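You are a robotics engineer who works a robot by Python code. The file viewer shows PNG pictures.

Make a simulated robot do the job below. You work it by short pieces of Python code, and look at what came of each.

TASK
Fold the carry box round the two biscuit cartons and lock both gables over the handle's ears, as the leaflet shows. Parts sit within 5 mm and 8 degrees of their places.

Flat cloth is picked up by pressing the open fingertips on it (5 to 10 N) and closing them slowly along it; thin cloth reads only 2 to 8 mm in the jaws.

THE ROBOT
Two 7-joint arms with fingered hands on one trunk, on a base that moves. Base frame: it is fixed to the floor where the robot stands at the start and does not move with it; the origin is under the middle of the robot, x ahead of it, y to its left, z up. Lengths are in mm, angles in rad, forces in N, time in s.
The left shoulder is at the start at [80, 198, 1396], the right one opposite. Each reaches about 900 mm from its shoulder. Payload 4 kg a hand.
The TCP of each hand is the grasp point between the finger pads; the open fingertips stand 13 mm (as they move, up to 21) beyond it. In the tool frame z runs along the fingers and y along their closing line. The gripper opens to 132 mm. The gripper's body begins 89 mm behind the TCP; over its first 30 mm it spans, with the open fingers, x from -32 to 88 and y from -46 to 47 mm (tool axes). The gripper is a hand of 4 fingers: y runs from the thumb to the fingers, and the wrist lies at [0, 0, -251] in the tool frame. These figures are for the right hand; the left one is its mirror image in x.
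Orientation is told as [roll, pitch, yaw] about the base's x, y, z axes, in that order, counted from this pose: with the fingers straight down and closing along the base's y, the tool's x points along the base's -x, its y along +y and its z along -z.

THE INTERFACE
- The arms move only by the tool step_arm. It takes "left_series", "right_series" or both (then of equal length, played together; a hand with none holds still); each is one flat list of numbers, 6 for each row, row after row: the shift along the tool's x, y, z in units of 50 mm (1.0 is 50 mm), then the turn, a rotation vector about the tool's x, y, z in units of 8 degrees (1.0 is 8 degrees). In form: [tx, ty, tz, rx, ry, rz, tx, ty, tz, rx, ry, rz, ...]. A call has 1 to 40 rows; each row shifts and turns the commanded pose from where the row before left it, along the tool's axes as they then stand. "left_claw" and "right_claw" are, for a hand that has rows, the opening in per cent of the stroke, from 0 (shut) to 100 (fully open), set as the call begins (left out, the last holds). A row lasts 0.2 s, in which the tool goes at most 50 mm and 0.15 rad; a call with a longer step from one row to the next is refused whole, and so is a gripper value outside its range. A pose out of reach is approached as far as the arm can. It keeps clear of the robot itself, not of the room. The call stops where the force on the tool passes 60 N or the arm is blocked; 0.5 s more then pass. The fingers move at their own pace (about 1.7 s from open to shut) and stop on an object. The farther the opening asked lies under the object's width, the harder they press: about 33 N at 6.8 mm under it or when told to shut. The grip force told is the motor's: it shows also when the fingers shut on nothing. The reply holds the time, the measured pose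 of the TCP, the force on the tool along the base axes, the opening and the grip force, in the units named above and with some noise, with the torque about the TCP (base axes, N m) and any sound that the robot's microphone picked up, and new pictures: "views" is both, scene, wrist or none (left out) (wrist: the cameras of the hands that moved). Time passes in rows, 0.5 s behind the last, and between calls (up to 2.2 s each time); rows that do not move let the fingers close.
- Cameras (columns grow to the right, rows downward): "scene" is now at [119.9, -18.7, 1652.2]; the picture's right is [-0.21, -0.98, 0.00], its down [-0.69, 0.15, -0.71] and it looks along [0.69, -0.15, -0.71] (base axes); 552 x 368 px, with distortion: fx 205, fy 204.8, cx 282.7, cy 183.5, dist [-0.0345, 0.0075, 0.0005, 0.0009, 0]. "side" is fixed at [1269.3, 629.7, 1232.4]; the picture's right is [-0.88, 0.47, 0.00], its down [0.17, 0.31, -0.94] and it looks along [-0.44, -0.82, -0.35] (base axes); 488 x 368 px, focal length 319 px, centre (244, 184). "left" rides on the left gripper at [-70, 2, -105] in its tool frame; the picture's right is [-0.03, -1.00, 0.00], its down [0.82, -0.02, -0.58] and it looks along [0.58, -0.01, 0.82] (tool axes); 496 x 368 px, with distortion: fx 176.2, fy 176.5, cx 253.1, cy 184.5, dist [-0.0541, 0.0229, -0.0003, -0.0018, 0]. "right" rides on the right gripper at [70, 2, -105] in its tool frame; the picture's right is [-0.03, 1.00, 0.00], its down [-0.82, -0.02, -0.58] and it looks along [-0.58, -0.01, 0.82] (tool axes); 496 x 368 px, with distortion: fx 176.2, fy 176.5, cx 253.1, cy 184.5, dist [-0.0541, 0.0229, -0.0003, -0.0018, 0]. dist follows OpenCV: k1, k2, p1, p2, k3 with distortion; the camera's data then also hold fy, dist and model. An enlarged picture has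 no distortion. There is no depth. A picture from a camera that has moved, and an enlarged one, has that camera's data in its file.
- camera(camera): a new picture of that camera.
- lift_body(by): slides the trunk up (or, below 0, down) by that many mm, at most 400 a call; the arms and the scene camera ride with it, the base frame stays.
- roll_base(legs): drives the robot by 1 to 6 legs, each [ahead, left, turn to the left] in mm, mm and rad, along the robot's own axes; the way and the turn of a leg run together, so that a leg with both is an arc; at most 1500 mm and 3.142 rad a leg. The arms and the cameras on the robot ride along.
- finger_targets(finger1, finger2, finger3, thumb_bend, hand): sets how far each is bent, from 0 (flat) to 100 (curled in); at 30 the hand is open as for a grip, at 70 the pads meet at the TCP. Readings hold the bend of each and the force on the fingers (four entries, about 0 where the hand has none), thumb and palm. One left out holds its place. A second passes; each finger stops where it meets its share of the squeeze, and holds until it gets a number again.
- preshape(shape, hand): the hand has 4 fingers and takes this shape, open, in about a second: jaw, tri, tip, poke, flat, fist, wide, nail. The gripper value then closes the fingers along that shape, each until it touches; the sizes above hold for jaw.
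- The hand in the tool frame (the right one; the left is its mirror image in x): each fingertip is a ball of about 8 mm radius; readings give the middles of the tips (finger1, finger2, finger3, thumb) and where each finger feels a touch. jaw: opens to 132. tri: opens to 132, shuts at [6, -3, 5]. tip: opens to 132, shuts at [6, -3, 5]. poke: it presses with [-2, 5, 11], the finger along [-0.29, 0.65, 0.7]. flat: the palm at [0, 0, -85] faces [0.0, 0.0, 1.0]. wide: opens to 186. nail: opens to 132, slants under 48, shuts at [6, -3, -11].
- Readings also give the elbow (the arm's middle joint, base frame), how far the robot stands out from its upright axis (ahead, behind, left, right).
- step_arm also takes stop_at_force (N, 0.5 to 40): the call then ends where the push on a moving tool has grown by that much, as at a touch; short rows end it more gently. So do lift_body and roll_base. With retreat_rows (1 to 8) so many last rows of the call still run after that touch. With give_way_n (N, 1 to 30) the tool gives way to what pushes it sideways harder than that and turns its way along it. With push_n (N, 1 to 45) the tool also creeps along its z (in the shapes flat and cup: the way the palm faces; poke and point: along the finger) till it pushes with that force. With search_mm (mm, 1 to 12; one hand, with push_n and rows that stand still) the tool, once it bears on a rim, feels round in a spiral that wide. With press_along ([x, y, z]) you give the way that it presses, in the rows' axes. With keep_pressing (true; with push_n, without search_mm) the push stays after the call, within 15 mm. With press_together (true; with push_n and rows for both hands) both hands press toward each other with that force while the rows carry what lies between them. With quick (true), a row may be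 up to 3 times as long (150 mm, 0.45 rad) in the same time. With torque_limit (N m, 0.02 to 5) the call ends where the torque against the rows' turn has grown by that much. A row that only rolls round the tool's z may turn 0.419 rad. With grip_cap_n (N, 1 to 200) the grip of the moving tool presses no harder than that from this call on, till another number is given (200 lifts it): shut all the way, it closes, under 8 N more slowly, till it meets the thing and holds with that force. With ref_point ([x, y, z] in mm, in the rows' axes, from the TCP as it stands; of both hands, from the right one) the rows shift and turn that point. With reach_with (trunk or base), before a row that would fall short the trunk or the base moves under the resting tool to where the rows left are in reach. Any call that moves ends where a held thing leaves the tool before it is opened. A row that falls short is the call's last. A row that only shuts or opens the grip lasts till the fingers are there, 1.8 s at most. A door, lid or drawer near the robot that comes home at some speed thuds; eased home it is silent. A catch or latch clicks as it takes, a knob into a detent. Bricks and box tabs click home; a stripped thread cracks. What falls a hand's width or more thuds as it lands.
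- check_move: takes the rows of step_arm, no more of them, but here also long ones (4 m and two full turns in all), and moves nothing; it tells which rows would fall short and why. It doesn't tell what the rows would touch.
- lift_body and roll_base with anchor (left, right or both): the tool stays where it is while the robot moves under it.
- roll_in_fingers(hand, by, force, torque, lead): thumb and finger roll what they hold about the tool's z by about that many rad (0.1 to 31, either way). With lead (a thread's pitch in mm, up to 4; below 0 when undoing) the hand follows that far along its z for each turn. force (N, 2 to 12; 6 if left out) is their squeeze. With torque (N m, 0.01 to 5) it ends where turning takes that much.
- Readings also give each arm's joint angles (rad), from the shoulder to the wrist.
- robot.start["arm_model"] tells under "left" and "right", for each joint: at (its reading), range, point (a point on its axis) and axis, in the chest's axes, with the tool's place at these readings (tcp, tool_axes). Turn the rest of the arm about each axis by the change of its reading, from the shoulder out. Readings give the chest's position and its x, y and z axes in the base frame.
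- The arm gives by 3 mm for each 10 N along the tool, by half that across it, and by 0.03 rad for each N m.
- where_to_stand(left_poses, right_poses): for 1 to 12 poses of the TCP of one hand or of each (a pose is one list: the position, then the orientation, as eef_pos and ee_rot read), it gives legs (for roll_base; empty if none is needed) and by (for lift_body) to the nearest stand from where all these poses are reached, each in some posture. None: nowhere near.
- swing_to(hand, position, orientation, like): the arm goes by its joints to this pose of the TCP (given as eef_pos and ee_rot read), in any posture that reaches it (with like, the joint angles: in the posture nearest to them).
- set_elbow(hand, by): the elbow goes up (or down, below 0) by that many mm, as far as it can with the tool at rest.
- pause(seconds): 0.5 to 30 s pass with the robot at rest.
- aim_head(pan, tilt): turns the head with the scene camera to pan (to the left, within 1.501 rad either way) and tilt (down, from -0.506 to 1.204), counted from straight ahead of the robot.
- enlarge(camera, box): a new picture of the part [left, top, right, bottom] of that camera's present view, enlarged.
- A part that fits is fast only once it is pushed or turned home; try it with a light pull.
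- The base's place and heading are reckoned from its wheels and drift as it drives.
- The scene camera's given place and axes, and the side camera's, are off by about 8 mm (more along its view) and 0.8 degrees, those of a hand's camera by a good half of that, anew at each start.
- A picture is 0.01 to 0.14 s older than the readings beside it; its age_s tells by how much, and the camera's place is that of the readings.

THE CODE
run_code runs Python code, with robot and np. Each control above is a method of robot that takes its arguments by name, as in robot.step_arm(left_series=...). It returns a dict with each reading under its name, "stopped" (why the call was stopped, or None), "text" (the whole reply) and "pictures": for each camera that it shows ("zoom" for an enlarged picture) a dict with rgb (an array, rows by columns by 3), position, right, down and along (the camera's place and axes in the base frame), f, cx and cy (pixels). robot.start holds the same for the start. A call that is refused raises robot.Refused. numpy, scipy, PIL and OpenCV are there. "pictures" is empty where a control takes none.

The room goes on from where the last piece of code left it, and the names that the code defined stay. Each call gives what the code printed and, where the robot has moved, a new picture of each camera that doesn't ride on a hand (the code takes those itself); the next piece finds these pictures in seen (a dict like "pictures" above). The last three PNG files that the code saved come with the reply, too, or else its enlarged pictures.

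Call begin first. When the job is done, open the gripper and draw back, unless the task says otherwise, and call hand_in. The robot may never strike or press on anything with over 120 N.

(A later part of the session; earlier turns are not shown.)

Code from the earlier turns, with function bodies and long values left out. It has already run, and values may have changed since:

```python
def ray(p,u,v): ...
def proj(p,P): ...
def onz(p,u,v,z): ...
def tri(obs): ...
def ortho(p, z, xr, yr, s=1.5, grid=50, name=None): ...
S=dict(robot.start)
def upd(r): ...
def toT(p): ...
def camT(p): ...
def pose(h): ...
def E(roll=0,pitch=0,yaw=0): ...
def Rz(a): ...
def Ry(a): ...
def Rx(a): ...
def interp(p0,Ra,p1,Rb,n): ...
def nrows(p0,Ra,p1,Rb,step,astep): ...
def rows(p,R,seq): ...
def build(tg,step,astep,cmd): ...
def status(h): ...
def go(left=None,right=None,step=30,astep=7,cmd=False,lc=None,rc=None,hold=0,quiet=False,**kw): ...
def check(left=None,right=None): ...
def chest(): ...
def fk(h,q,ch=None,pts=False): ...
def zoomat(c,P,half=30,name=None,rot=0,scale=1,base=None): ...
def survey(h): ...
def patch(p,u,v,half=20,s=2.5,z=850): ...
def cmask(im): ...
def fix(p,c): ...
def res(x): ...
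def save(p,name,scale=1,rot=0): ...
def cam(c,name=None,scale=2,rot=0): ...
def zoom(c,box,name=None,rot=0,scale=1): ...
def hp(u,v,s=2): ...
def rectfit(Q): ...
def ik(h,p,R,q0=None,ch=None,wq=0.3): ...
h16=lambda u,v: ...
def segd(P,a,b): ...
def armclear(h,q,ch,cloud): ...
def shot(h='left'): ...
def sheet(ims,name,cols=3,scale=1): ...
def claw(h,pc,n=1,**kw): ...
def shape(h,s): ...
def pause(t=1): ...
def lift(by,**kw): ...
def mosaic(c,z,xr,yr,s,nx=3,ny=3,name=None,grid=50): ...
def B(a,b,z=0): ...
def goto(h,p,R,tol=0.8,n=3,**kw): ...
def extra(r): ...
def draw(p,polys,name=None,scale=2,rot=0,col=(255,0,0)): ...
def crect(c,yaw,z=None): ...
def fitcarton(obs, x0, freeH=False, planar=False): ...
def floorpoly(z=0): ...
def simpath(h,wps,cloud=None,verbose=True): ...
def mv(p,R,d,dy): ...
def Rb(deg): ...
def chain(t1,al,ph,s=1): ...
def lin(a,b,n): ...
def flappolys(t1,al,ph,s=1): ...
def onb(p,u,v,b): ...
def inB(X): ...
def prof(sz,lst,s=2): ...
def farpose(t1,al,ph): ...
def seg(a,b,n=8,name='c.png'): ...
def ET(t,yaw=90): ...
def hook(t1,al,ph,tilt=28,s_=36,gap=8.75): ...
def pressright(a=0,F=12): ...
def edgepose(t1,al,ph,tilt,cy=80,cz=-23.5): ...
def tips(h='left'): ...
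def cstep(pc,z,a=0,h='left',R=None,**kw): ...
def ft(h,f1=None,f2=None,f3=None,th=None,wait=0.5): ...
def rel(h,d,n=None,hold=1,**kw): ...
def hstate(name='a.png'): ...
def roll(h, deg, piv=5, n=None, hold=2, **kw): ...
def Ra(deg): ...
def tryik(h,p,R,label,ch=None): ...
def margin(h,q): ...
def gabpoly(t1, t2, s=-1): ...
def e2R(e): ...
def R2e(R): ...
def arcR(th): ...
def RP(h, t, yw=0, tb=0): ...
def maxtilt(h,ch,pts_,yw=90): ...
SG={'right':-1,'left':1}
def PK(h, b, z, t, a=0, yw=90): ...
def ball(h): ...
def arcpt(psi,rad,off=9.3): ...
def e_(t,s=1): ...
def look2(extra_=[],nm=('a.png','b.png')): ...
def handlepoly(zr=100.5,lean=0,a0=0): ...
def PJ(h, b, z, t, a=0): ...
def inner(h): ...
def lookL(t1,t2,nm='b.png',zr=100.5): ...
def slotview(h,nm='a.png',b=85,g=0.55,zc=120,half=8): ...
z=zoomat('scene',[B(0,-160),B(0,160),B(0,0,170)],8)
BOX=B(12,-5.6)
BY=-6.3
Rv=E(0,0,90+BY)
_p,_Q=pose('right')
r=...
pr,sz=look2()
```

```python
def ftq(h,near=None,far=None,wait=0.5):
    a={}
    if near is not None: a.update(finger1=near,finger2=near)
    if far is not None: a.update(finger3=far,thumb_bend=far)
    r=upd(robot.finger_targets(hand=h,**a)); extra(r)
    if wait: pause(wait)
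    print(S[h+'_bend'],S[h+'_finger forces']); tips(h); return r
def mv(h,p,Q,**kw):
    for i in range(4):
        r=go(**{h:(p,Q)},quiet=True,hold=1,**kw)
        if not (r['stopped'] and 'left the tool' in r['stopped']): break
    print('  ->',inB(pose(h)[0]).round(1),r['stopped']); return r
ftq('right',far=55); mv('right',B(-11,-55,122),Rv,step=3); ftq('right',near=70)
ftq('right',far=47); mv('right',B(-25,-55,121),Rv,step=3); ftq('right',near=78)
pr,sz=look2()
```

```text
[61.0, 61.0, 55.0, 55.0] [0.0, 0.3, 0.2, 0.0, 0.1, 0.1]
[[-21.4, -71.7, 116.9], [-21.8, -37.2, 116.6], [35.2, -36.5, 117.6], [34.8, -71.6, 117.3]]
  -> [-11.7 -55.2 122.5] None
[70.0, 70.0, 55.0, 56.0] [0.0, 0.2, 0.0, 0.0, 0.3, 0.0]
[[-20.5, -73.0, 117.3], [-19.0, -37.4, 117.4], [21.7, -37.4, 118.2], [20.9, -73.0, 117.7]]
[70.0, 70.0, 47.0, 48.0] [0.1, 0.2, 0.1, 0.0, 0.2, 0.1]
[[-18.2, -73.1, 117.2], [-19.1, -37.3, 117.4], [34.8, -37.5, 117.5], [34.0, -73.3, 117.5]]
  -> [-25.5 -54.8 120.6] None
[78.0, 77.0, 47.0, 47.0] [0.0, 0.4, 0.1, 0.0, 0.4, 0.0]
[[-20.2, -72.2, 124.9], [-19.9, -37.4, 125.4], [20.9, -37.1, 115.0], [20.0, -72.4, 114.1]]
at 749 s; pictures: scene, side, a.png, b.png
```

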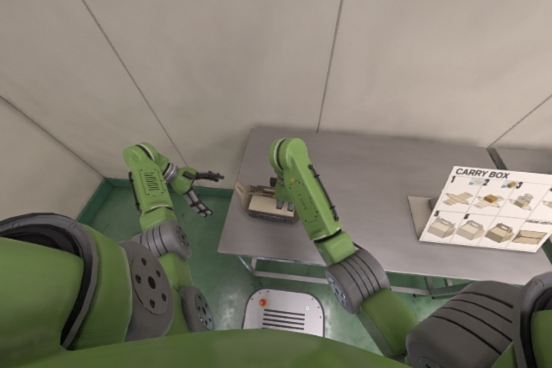

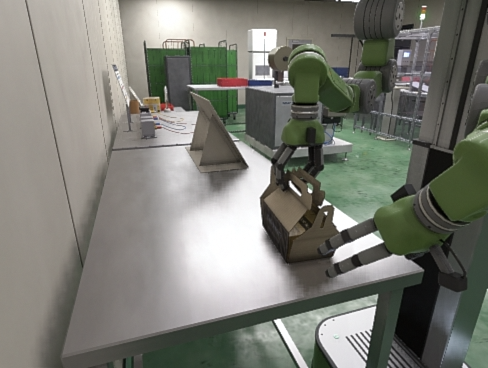

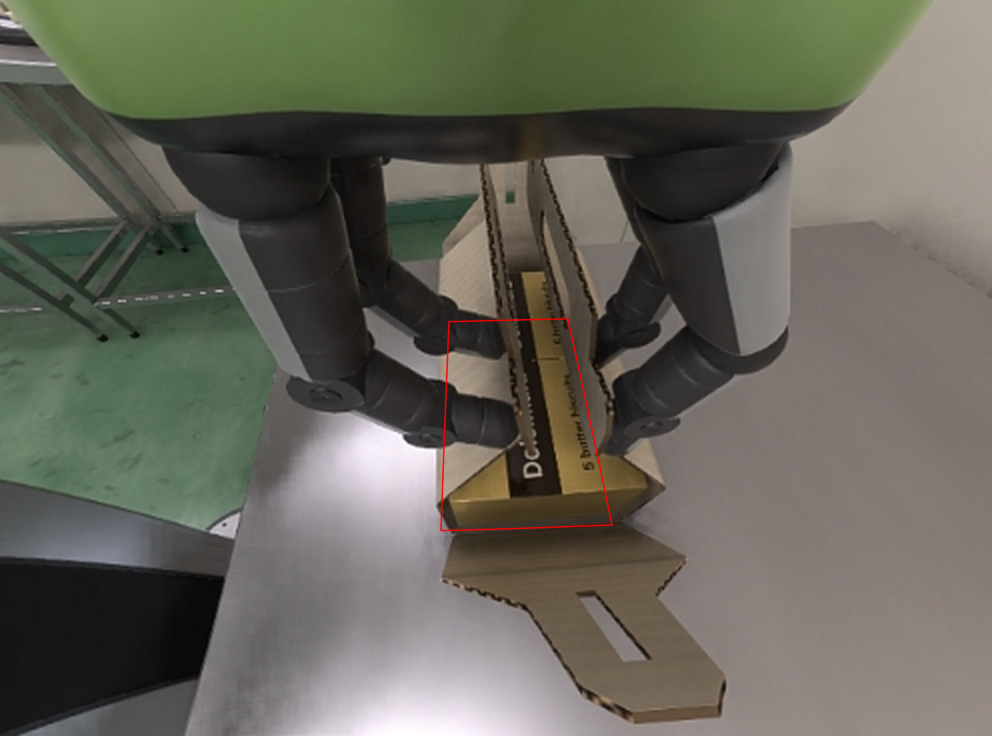

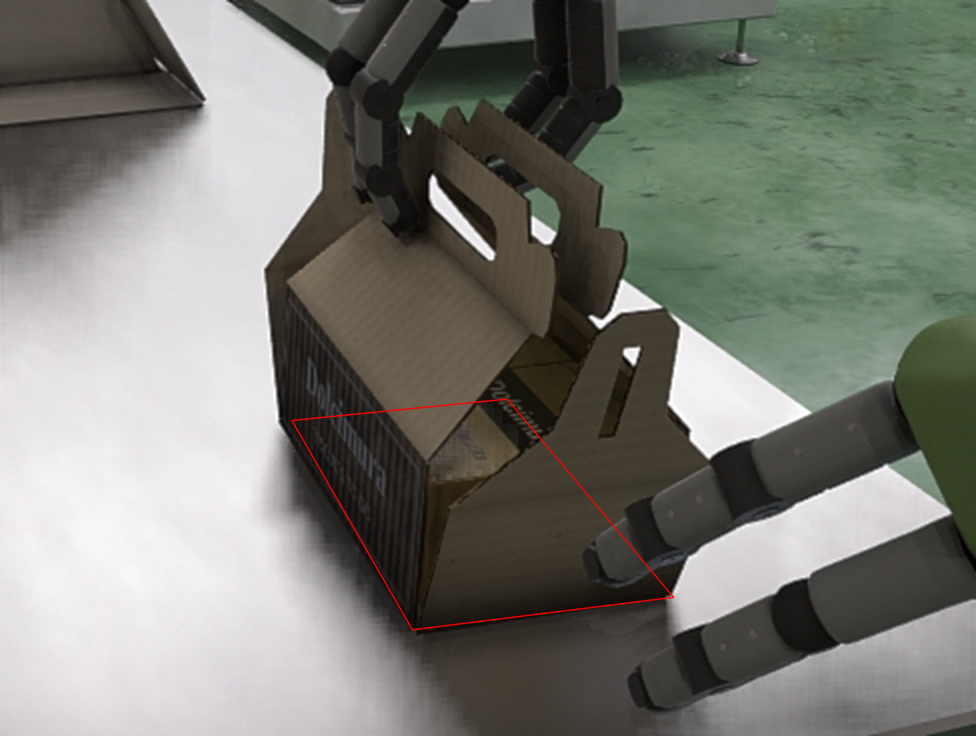

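```python
def refit(sz,LF,RF):
    global BOX,BY,Rv
    l=inB(onz(sz,*hp(*LF),851.2)); r_0=inB(onz(sz,*hp(*RF),851.2)); print(l.round(1),r_0.round(1))
    d=-np.degrees(np.arctan2(l[0]-r_0[0],169.4))
    BOX=B((l[0]+r_0[0])/2-52.35,l[1]-84.7+52.35*np.radians(-d)); BY=BY+d; Rv=E(0,0,90+BY); print(BOX.round(1),round(BY,2))
refit(sz,(416,631),(280,422))
mv('right',B(-29,-55,119),Rv,step=2,astep=1)
ftq('right',near=84); ftq('right',far=49)
pr,sz=look2()
```

```text
[51.1 85.7 -0.3] [ 57.9 -84.4  -0.3]
[833.8 254.6 851.5] -4.0
  STOP: stopped in row 4 (right hand): the held thing left the tool; the commanded pose is now the measured one
  -> [-29.7 -54.8 117.4] None
[84.0, 84.0, 47.0, 37.0] [0.0, 0.2, 0.2, 0.0, 0.2, 0.0]
[[-16.2, -73.1, 132.7], [-17.7, -38.0, 132.8], [16.7, -37.2, 112.5], [17.2, -72.5, 115.5]]
[85.0, 84.0, 49.0, 42.0] [1.3, 0.1, 0.1, 0.0, 1.3, 0.0]
[[-14.9, -72.4, 133.7], [-15.0, -36.4, 133.9], [13.1, -38.0, 112.5], [6.3, -73.4, 121.4]]
at 755 s; pictures: scene, side, a.png, b.png
```

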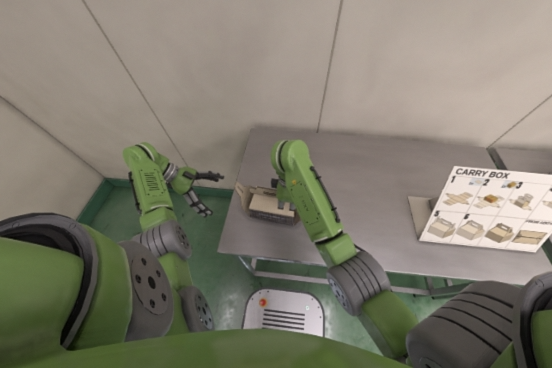

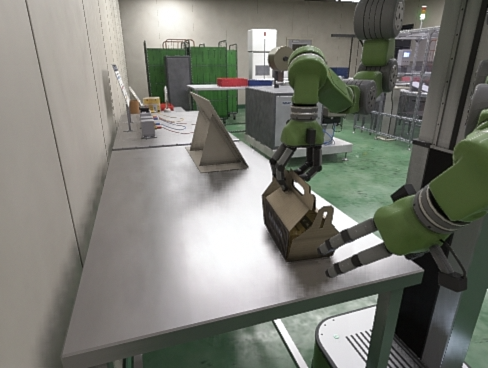

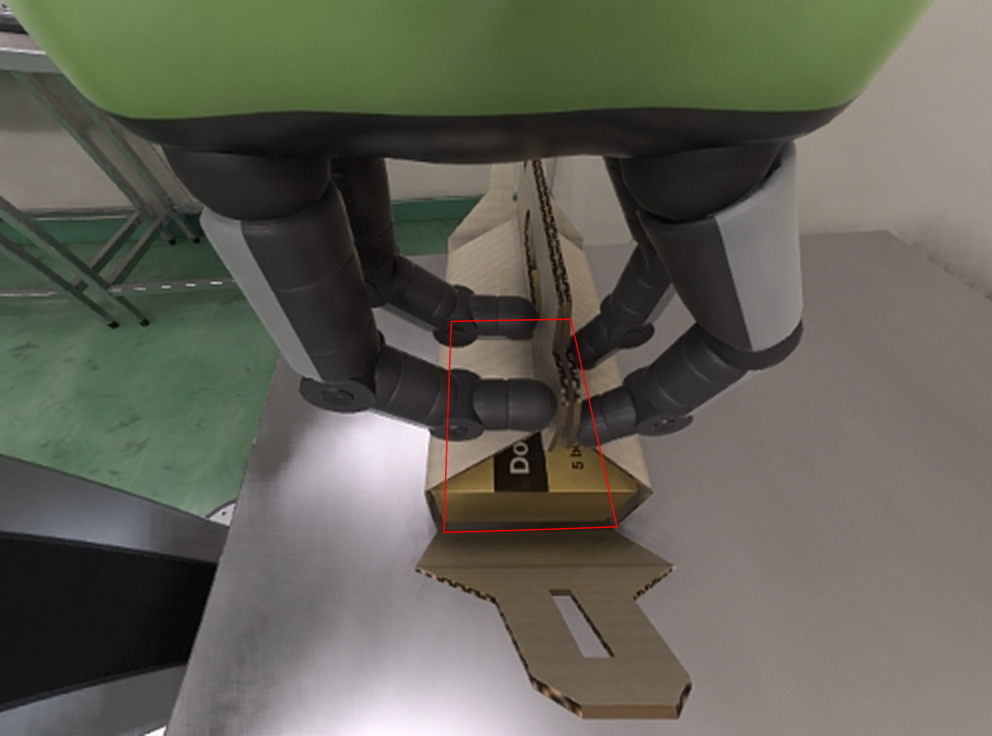

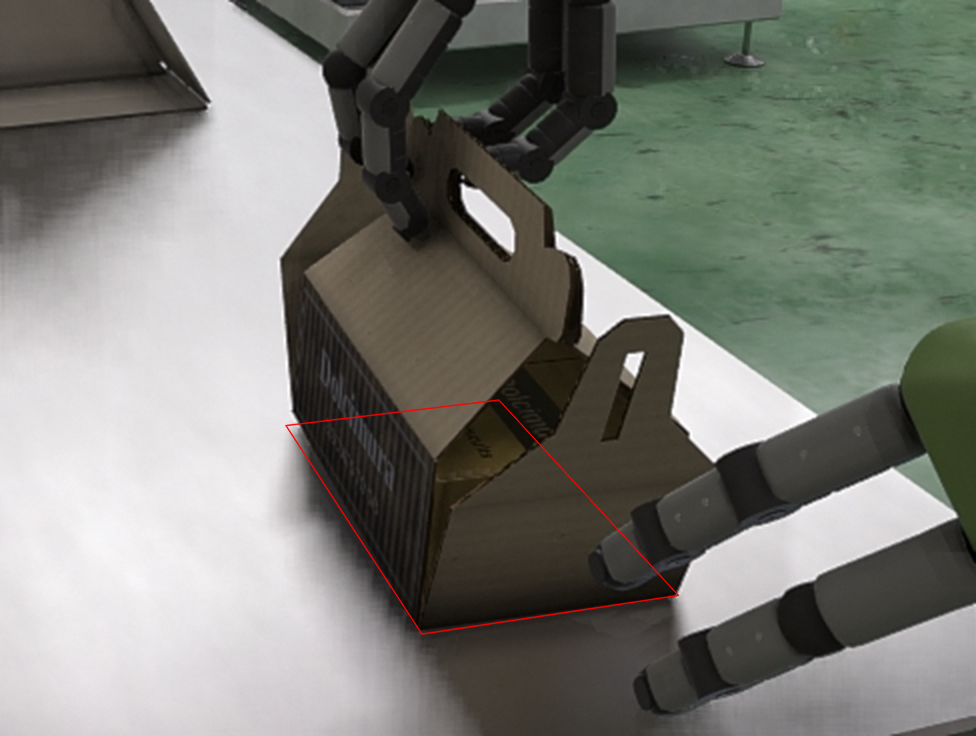

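```python
r=rel('right',[0,0,-5]); status('right'); tips('right')
wl=[(B(0,200,150),RP('left',30,90)),(B(0,175,165),RP('left',25,90))]
check(left=wl)
r=go(left=wl,step=15,hold=1)
def endview(h,nm='a.png',t1=68,t2=70,zr=101,g=0.7,half=8):
    s_=SG[h]; pb=cam(h); zz=zoomat(h,[B(0,s_*85,60),B(0,s_*55,150),B(0,s_*140,110),B(55,s_*85,70),B(-55,s_*85,70)],half,base=pb)
    z2=dict(zz); z2['rgb']=(255*(zz['rgb']/255.)**g).astype(np.uint8)
    pol=handlepoly(zr)+gabpoly(t1,t2,s_)+[[B(52.35,s_*84.7,0),B(52.35,s_*84.7,70),B(0,s_*71.7,zr),B(-52.35,s_*84.7,70),B(-52.35,s_*84.7,0)]]
    draw(z2,pol,nm,scale=2.5,rot=180); print('cam',inB(zz['position']).round(1)); return zz
zz=endview('left')
sz=zoomat('side',[B(0,-100),B(0,120),B(0,0,190)],12); draw(sz,[floorpoly()],'b.png',scale=2)
```

```text
right: p=[800.9 201.6 964.5] rpy=[-0.4 -0.1 85.8] F=[-0.1 -0.1  0.4] w=10.2 g=2.0 ff=[1.6, 0.0, 0.0, 0.0, 1.5, 0.0] q=[-0.57 -0.32  1.35  0.91  2.15  2.5  -0.34]
[[-14.0, -73.5, 130.5], [-14.5, -36.8, 129.9], [13.6, -38.4, 108.5], [6.8, -73.8, 117.4]]
every row is in reach
left fingertips at the last pose, as now bent (base frame): [[840.0, 304.0, 1005.0], [832.0, 273.0, 1020.0], [975.0, 236.0, 1020.0], [983.0, 268.0, 1005.0]]
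left: p=[ 845.1  428.3 1017.9] rpy=[-0.1 25.  86.1] F=[ 0.6 -0.2  0.5] w=133.5 g=0.0 ff=[0.1, 0.1, 0.1, 0.0, 0.1, 0.1] q=[ 0.39 -0.28  1.58  0.59  2.34  2.81 -1.53]
cam [  1.9 284.7 231. ]
at 757 s; pictures: scene, side, a.png, b.png
```

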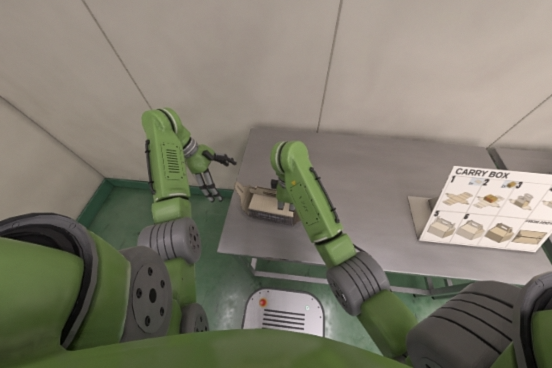

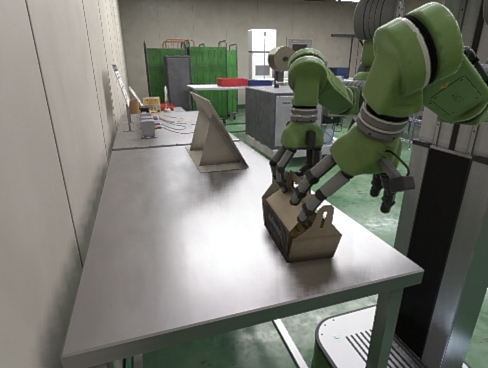

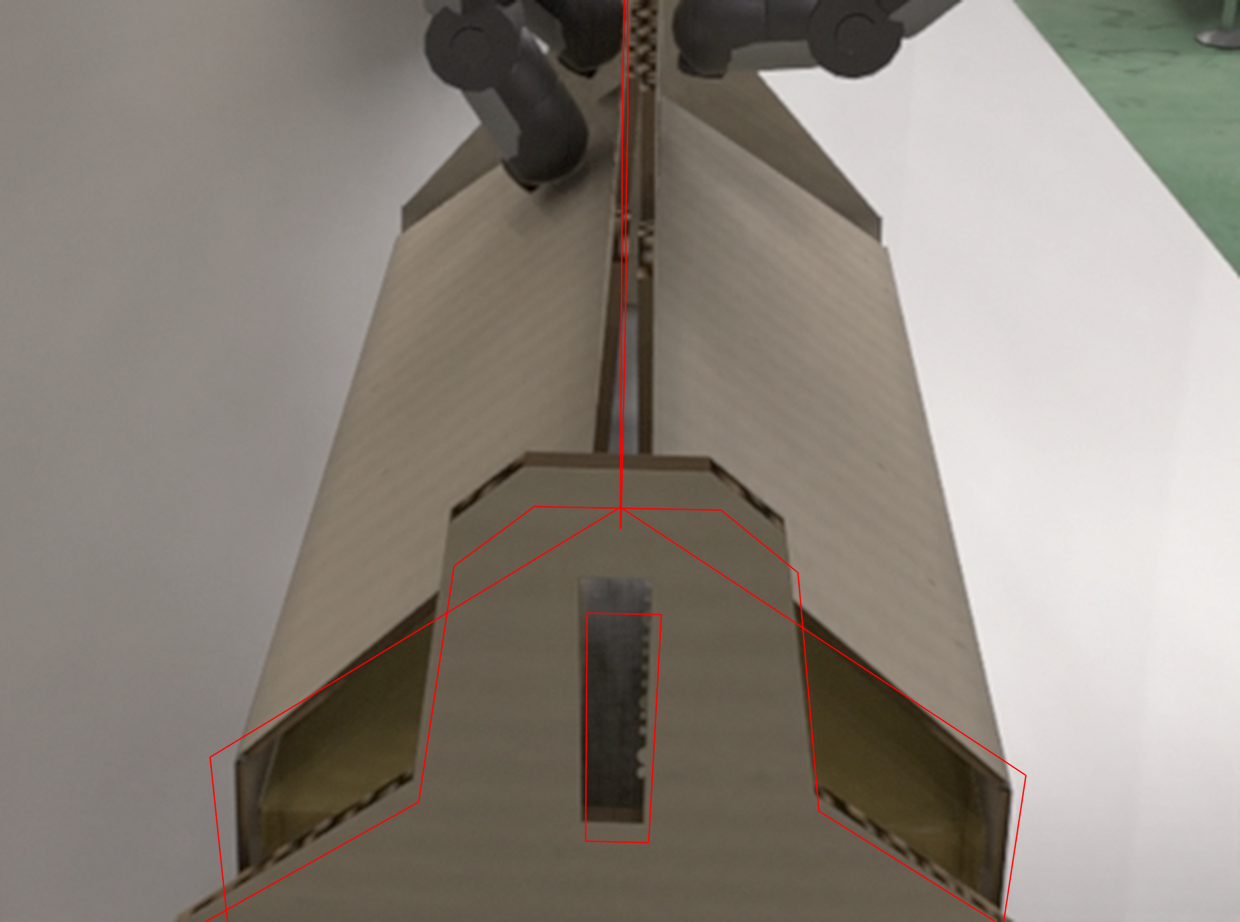

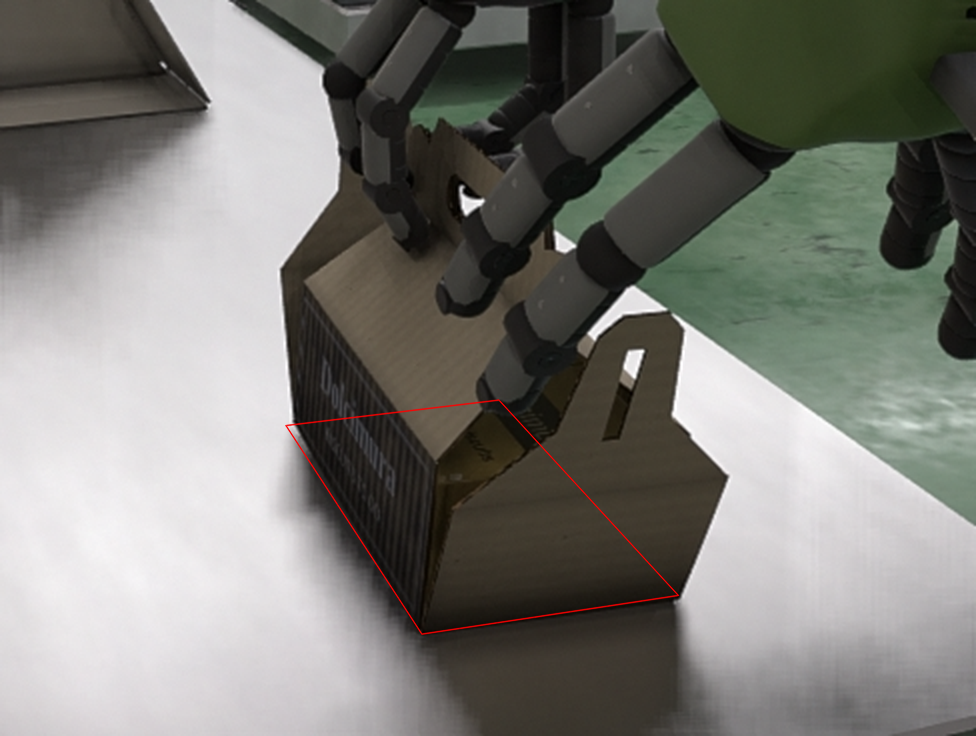

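```python
r=rel('right',[1.5,0,-1.5]); status('right')
ft('right',f3=51); ft('right',th=36); ft('right',th=51)
zz=endview('left')
pr=cam('right','b.png',rot=180)
```

```text
right: p=[803.1 201.6 963.6] rpy=[-0.4 -0.1 85.8] F=[ 0.1 -0.2 -0.1] w=9.4 g=1.2 ff=[0.1, 0.3, 0.0, 0.1, 0.6, 0.0] q=[-0.57 -0.32  1.34  0.91  2.16  2.49 -0.34]
right: p=[802.8 201.5 963.3] rpy=[-0.4 -0.1 85.8] F=[-0.6  0.1 -0.4] w=9.9 g=2.1 ff=[1.4, 0.5, 0.0, 0.0, 1.7, 0.0] q=[-0.57 -0.32  1.34  0.91  2.16  2.49 -0.34]
[84.0, 84.0, 51.0, 43.0]
[[-14.4, -73.1, 126.8], [-14.7, -36.7, 127.6], [12.7, -37.3, 106.0], [5.0, -73.0, 113.0]]
right: p=[802.8 201.6 963.7] rpy=[-0.4 -0.2 85.8] F=[-0.   0.8  0.5] w=33.1 g=0.3 ff=[0.1, 0.2, 0.4, 0.0, 0.0, 0.0] q=[-0.57 -0.32  1.34  0.91  2.16  2.49 -0.34]
[84.0, 84.0, 51.0, 33.0]
[[-14.7, -73.1, 127.5], [-14.8, -37.4, 126.9], [12.7, -37.7, 106.8], [28.7, -73.0, 107.6]]
right: p=[803.3 199.9 963.6] rpy=[-0.2 -0.1 85.8] F=[-0.3 -0.6 -0.1] w=9.8 g=1.9 ff=[1.3, 0.1, 0.0, 0.1, 1.4, 0.0] q=[-0.57 -0.32  1.34  0.91  2.16  2.49 -0.34]
[84.0, 84.0, 50.0, 44.0]
[[-12.8, -75.1, 127.2], [-14.1, -39.1, 126.8], [14.9, -38.5, 107.3], [7.6, -75.2, 113.5]]
cam [  2.  285.4 230.2]
at 763 s; pictures: scene, side, a.png, b.png
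```

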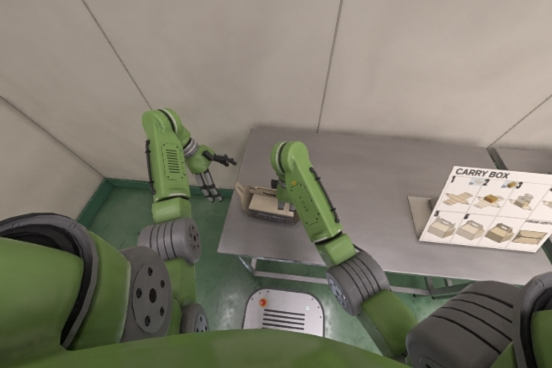

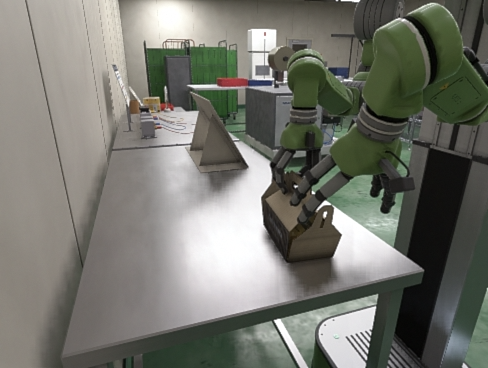

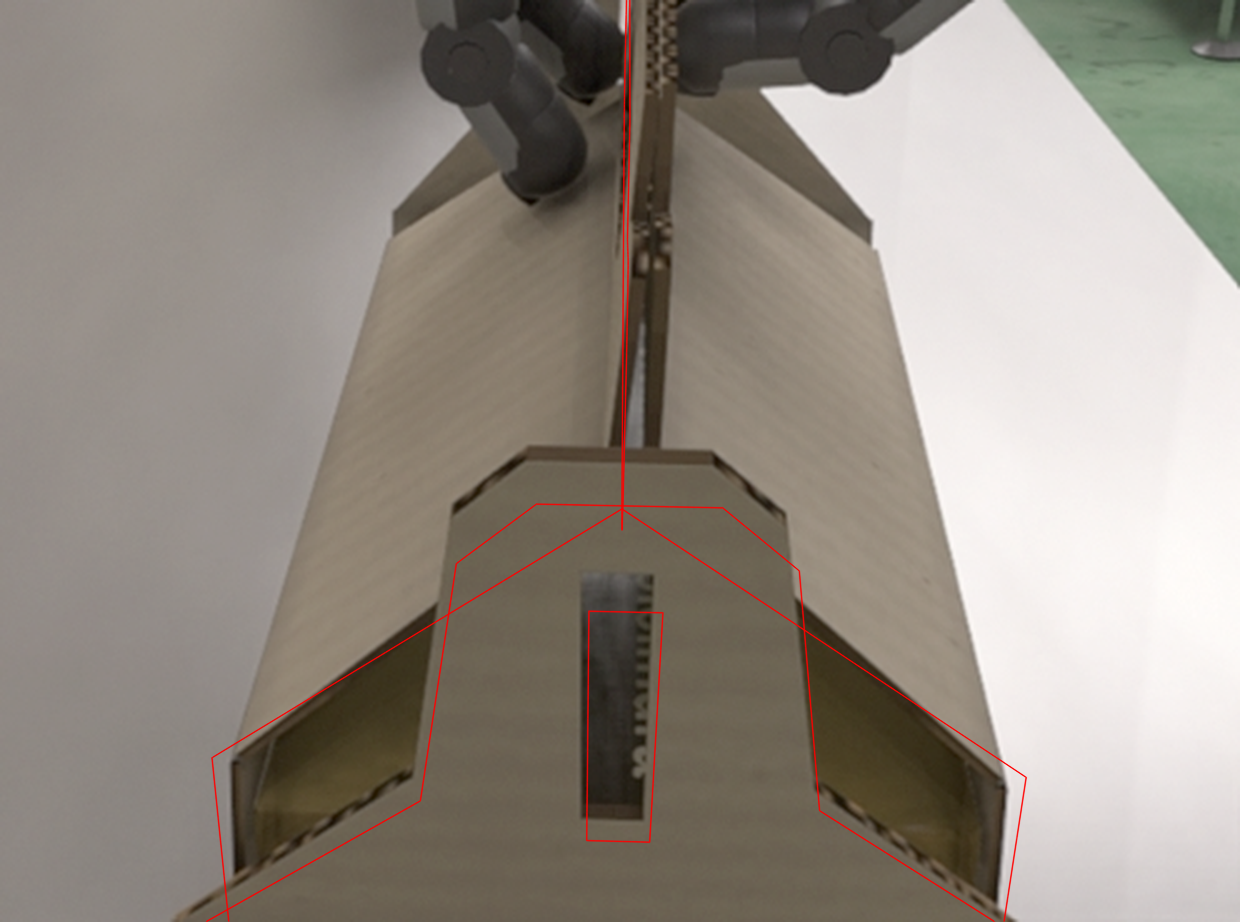

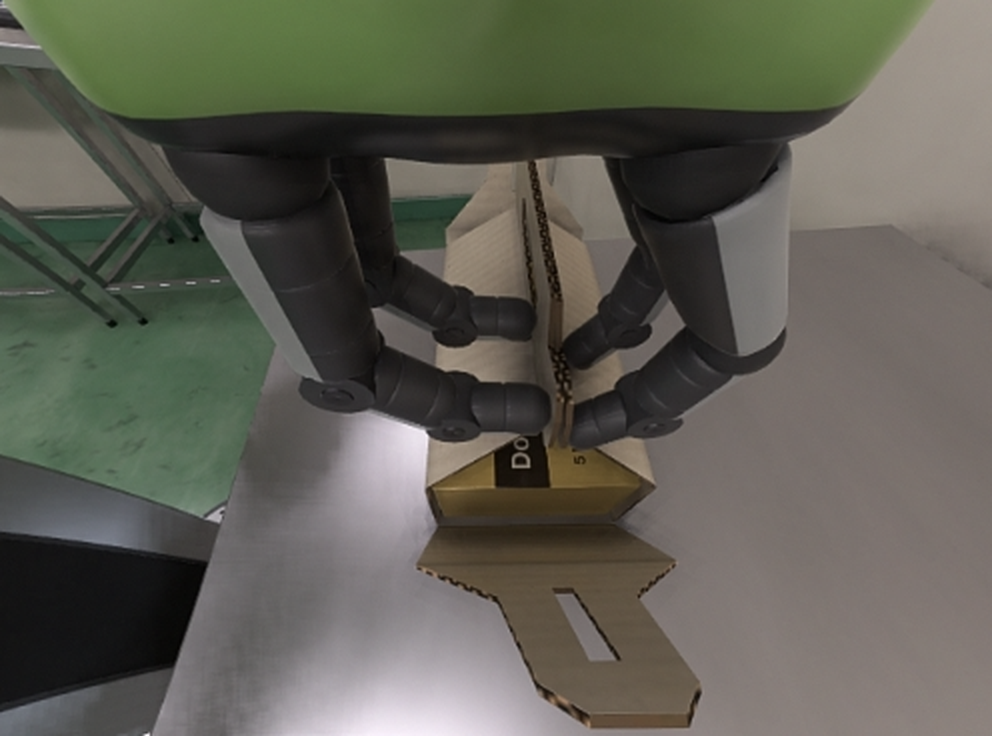

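```python
r=rel('right',[4,0,0]); ft('right',f3=54,th=53)
r=rel('right',[4,0,0]); ft('right',f3=57,th=56)
zz=endview('left')
pr=cam('right','b.png',rot=180)
```

```text
right: p=[806.6 201.8 962.7] rpy=[-0.5 -0.2 85.9] F=[-0.2 -0.1  0.8] w=6.0 g=6.6 ff=[6.0, 0.3, 0.9, 0.0, 6.2, 0.0] q=[-0.56 -0.3   1.33  0.9   2.16  2.49 -0.34]
[84.0, 85.0, 54.0, 44.0]
[[-10.7, -72.5, 124.3], [-9.9, -37.2, 128.9], [10.2, -36.1, 106.4], [5.4, -73.0, 111.9]]
right: p=[811.5 199.8 963.4] rpy=[-0.5 -0.1 85.9] F=[-1.2 -0.9 -0.3] w=6.9 g=7.3 ff=[6.4, 0.8, 0.0, 0.1, 7.0, 0.0] q=[-0.56 -0.28  1.32  0.89  2.16  2.48 -0.34]
[83.0, 84.0, 56.0, 42.0]
[[-7.3, -74.2, 125.2], [-5.0, -38.3, 126.7], [12.9, -38.0, 106.3], [8.4, -75.1, 109.7]]
cam [  1.9 285.4 230.2]
at 768 s; pictures: scene, side, a.png, b.png
```

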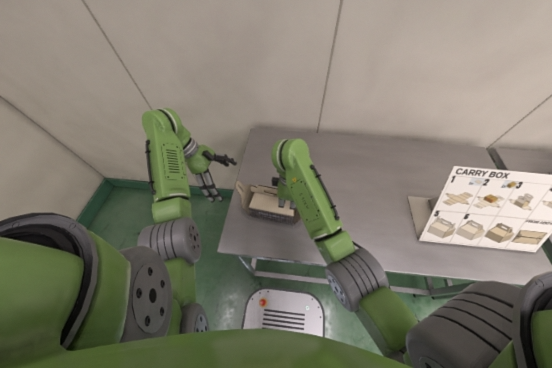

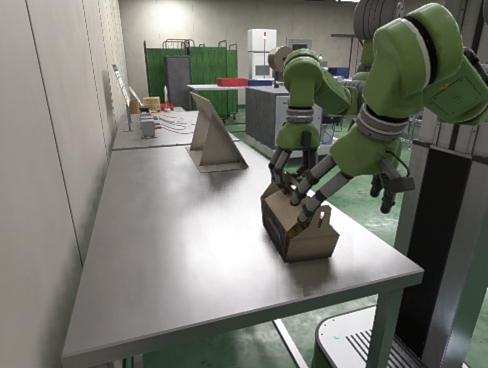

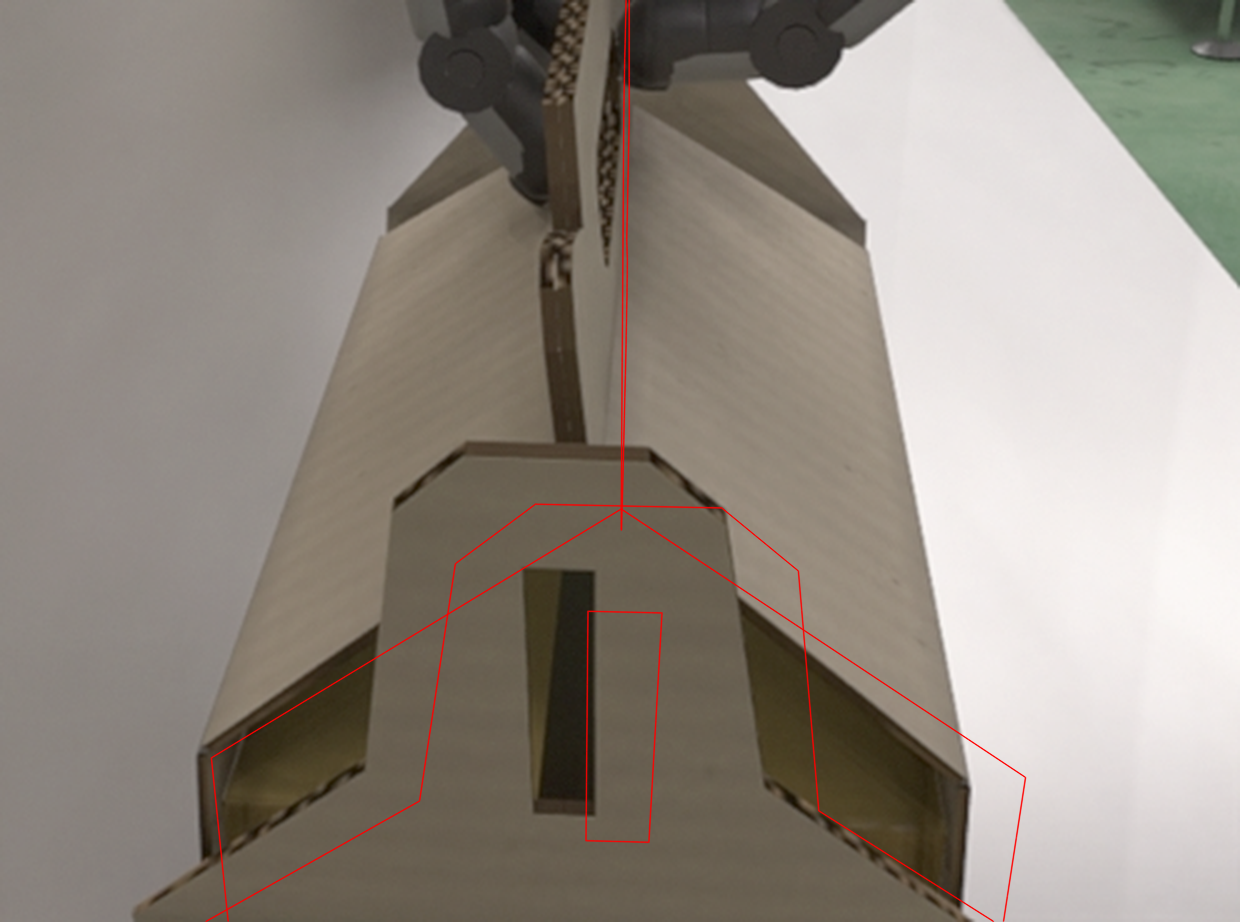

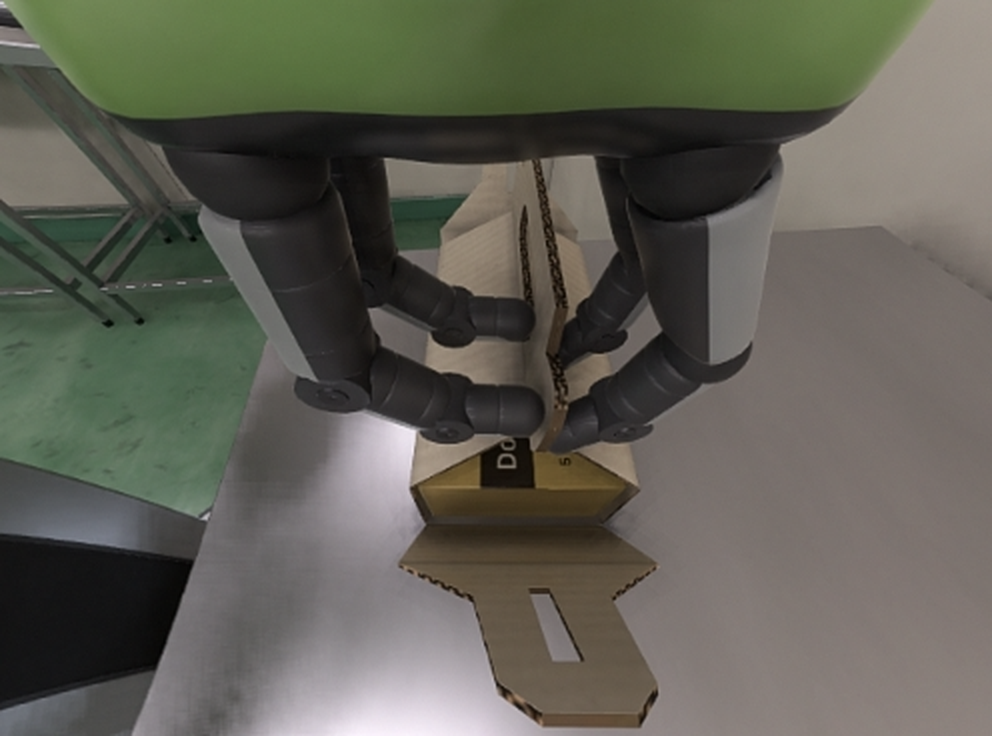

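```python
ft('right',f3=60); r=rel('right',[2.5,0,0]); status('right'); tips('right')
zz=endview('left')
pr=cam('right','b.png',rot=180)
```

```text
right: p=[810.5 199.4 964.1] rpy=[-0.5  0.  86.1] F=[-0.4  0.2  3.1] w=4.6 g=6.8 ff=[4.2, 3.3, 1.2, 0.0, 5.1, 0.0] q=[-0.56 -0.28  1.33  0.89  2.16  2.49 -0.35]
[82.0, 83.0, 59.0, 40.0]
[[-8.3, -75.2, 123.6], [-7.1, -38.5, 126.6], [6.2, -38.5, 107.2], [4.8, -73.9, 108.8]]
right: p=[813.2 200.3 964.7] rpy=[-0.1 -0.2 86.1] F=[-0.7  0.5  2.3] w=8.9 g=8.6 ff=[5.2, 2.4, 3.6, 0.0, 4.7, 0.1] q=[-0.55 -0.27  1.32  0.88  2.17  2.49 -0.35]
[[-5.4, -73.3, 128.9], [-4.4, -37.4, 127.2], [7.5, -37.3, 107.8], [6.3, -74.2, 108.2]]
cam [  1.8 285.4 230.2]
at 771 s; pictures: scene, side, a.png, b.png
```

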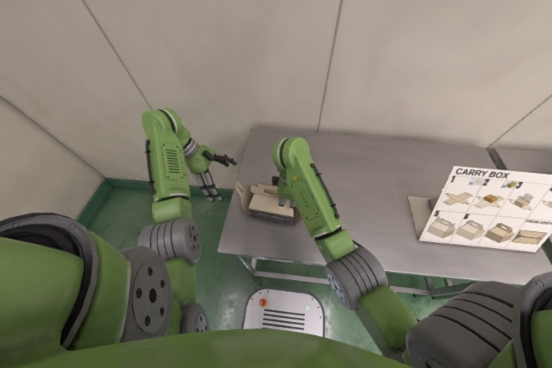

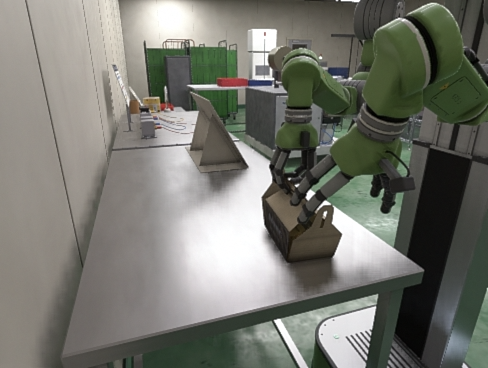

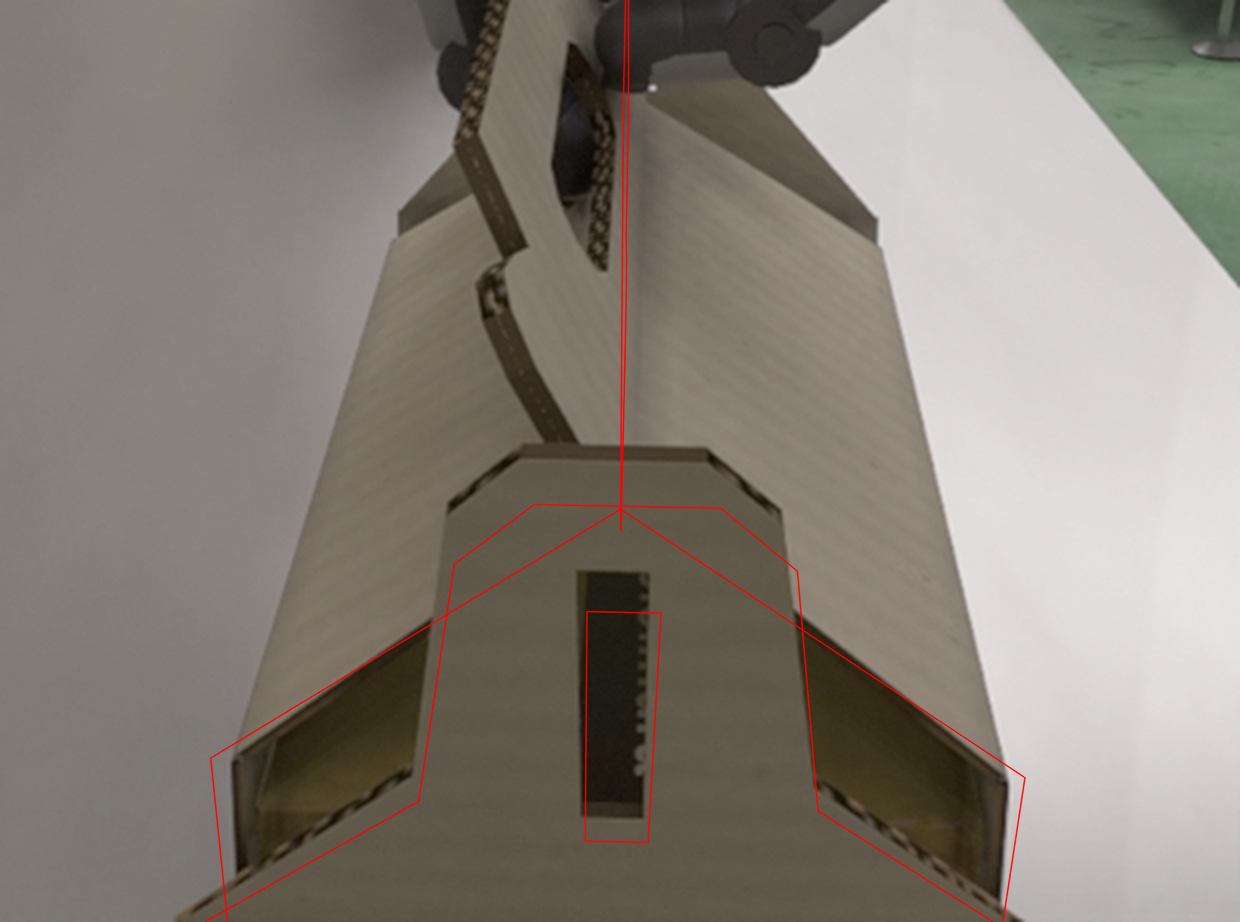

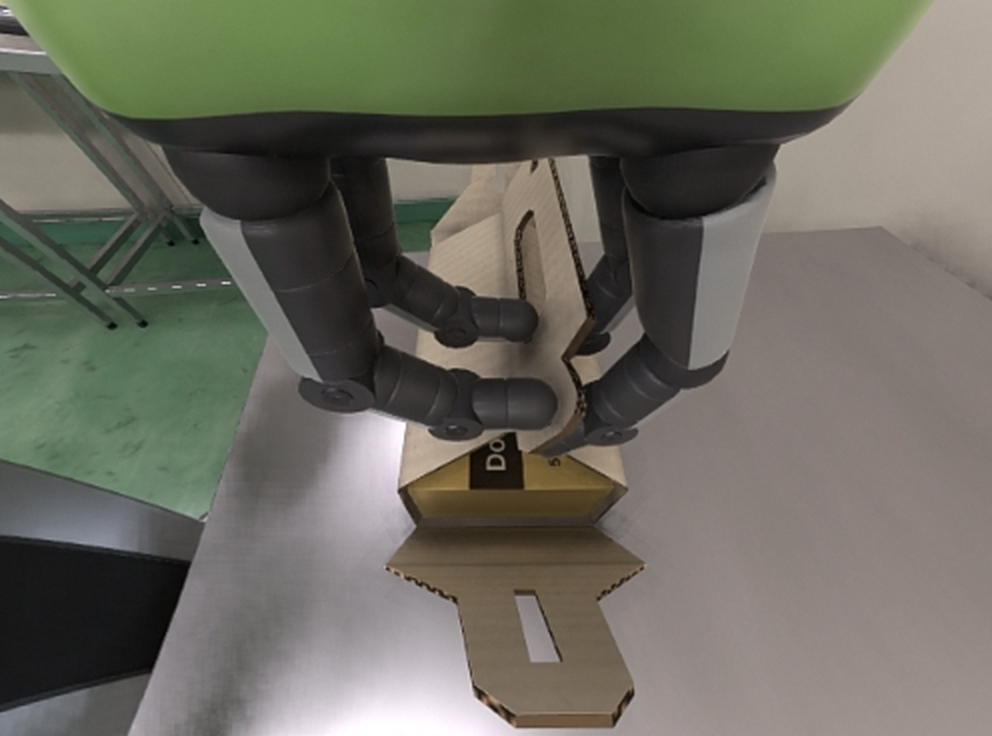

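```python
ft('right',f3=54,th=49); r=rel('right',[-7,0,0]); status('right'); tips('right')
zz=endview('left')
pr=cam('right','b.png',rot=180)
```

```text
right: p=[812.9 199.9 963.9] rpy=[ 0.1 -0.3 86. ] F=[-1.1  0.5  1. ] w=15.4 g=0.8 ff=[0.0, 0.7, 0.6, 0.1, 0.0, 0.1] q=[-0.55 -0.27  1.32  0.88  2.17  2.49 -0.35]
[84.0, 84.0, 50.0, 40.0]
[[-3.8, -73.7, 127.8], [-4.0, -37.7, 128.0], [22.1, -38.1, 106.3], [20.4, -74.6, 110.5]]
right: p=[806.8 199.  965.3] rpy=[ 0.1 -0.3 86. ] F=[-1.3  0.4  1.6] w=19.2 g=0.7 ff=[0.1, 1.2, 0.7, 0.1, 0.0, 0.0] q=[-0.56 -0.3   1.34  0.9   2.16  2.5  -0.35]
[[-9.8, -75.0, 129.2], [-8.0, -39.5, 128.1], [12.6, -38.8, 107.8], [21.2, -76.2, 114.4]]
cam [  2.1 285.3 230.2]
at 775 s; pictures: scene, side, a.png, b.png
```

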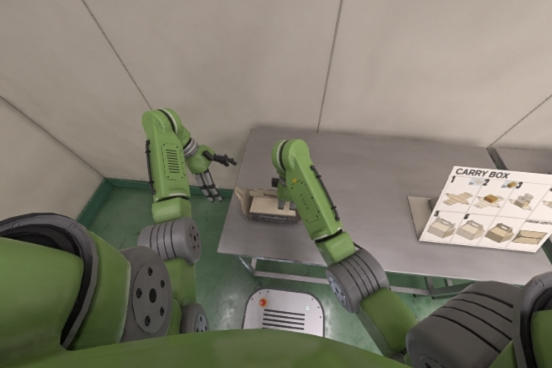

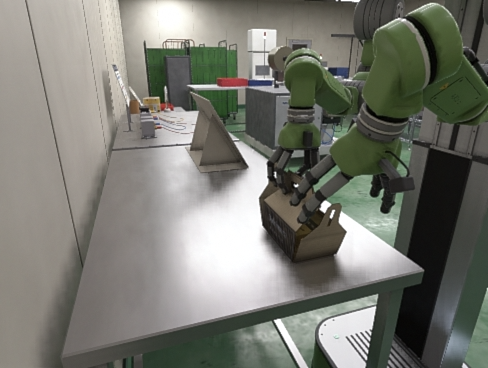

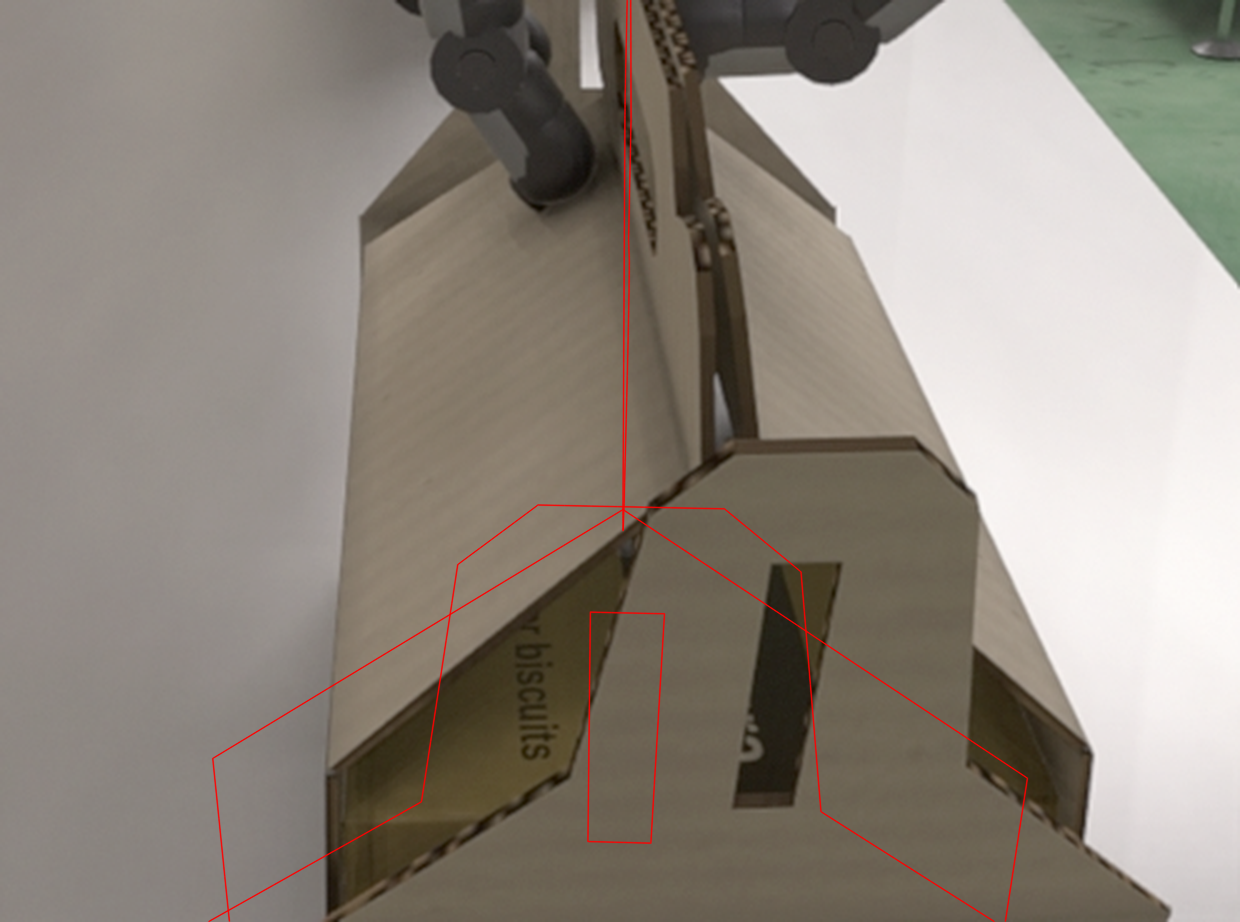

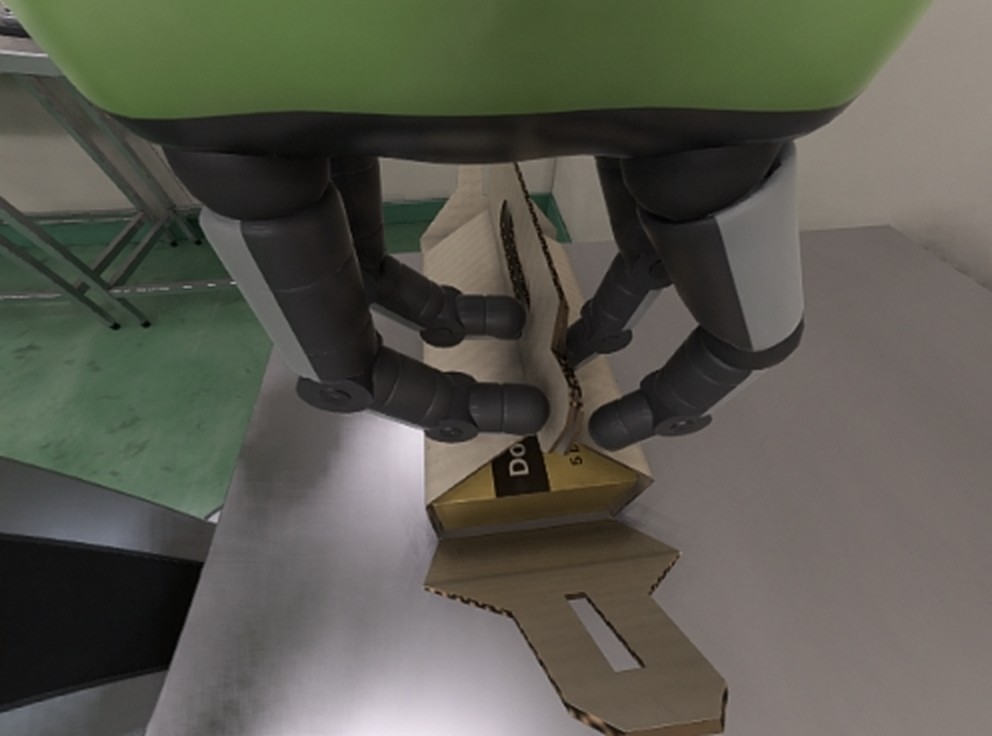

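```python
sz=zoomat('side',[B(0,-100),B(0,120),B(0,0,190)],12); draw(sz,[floorpoly()],'b.png',scale=2)
z=zoomat('scene',[B(0,-160),B(0,160),B(0,0,170)],8); draw(z,[floorpoly()]+handlepoly(),'c.png',scale=2)
```

```text
at 775 s; pictures: b.png, c.png
```

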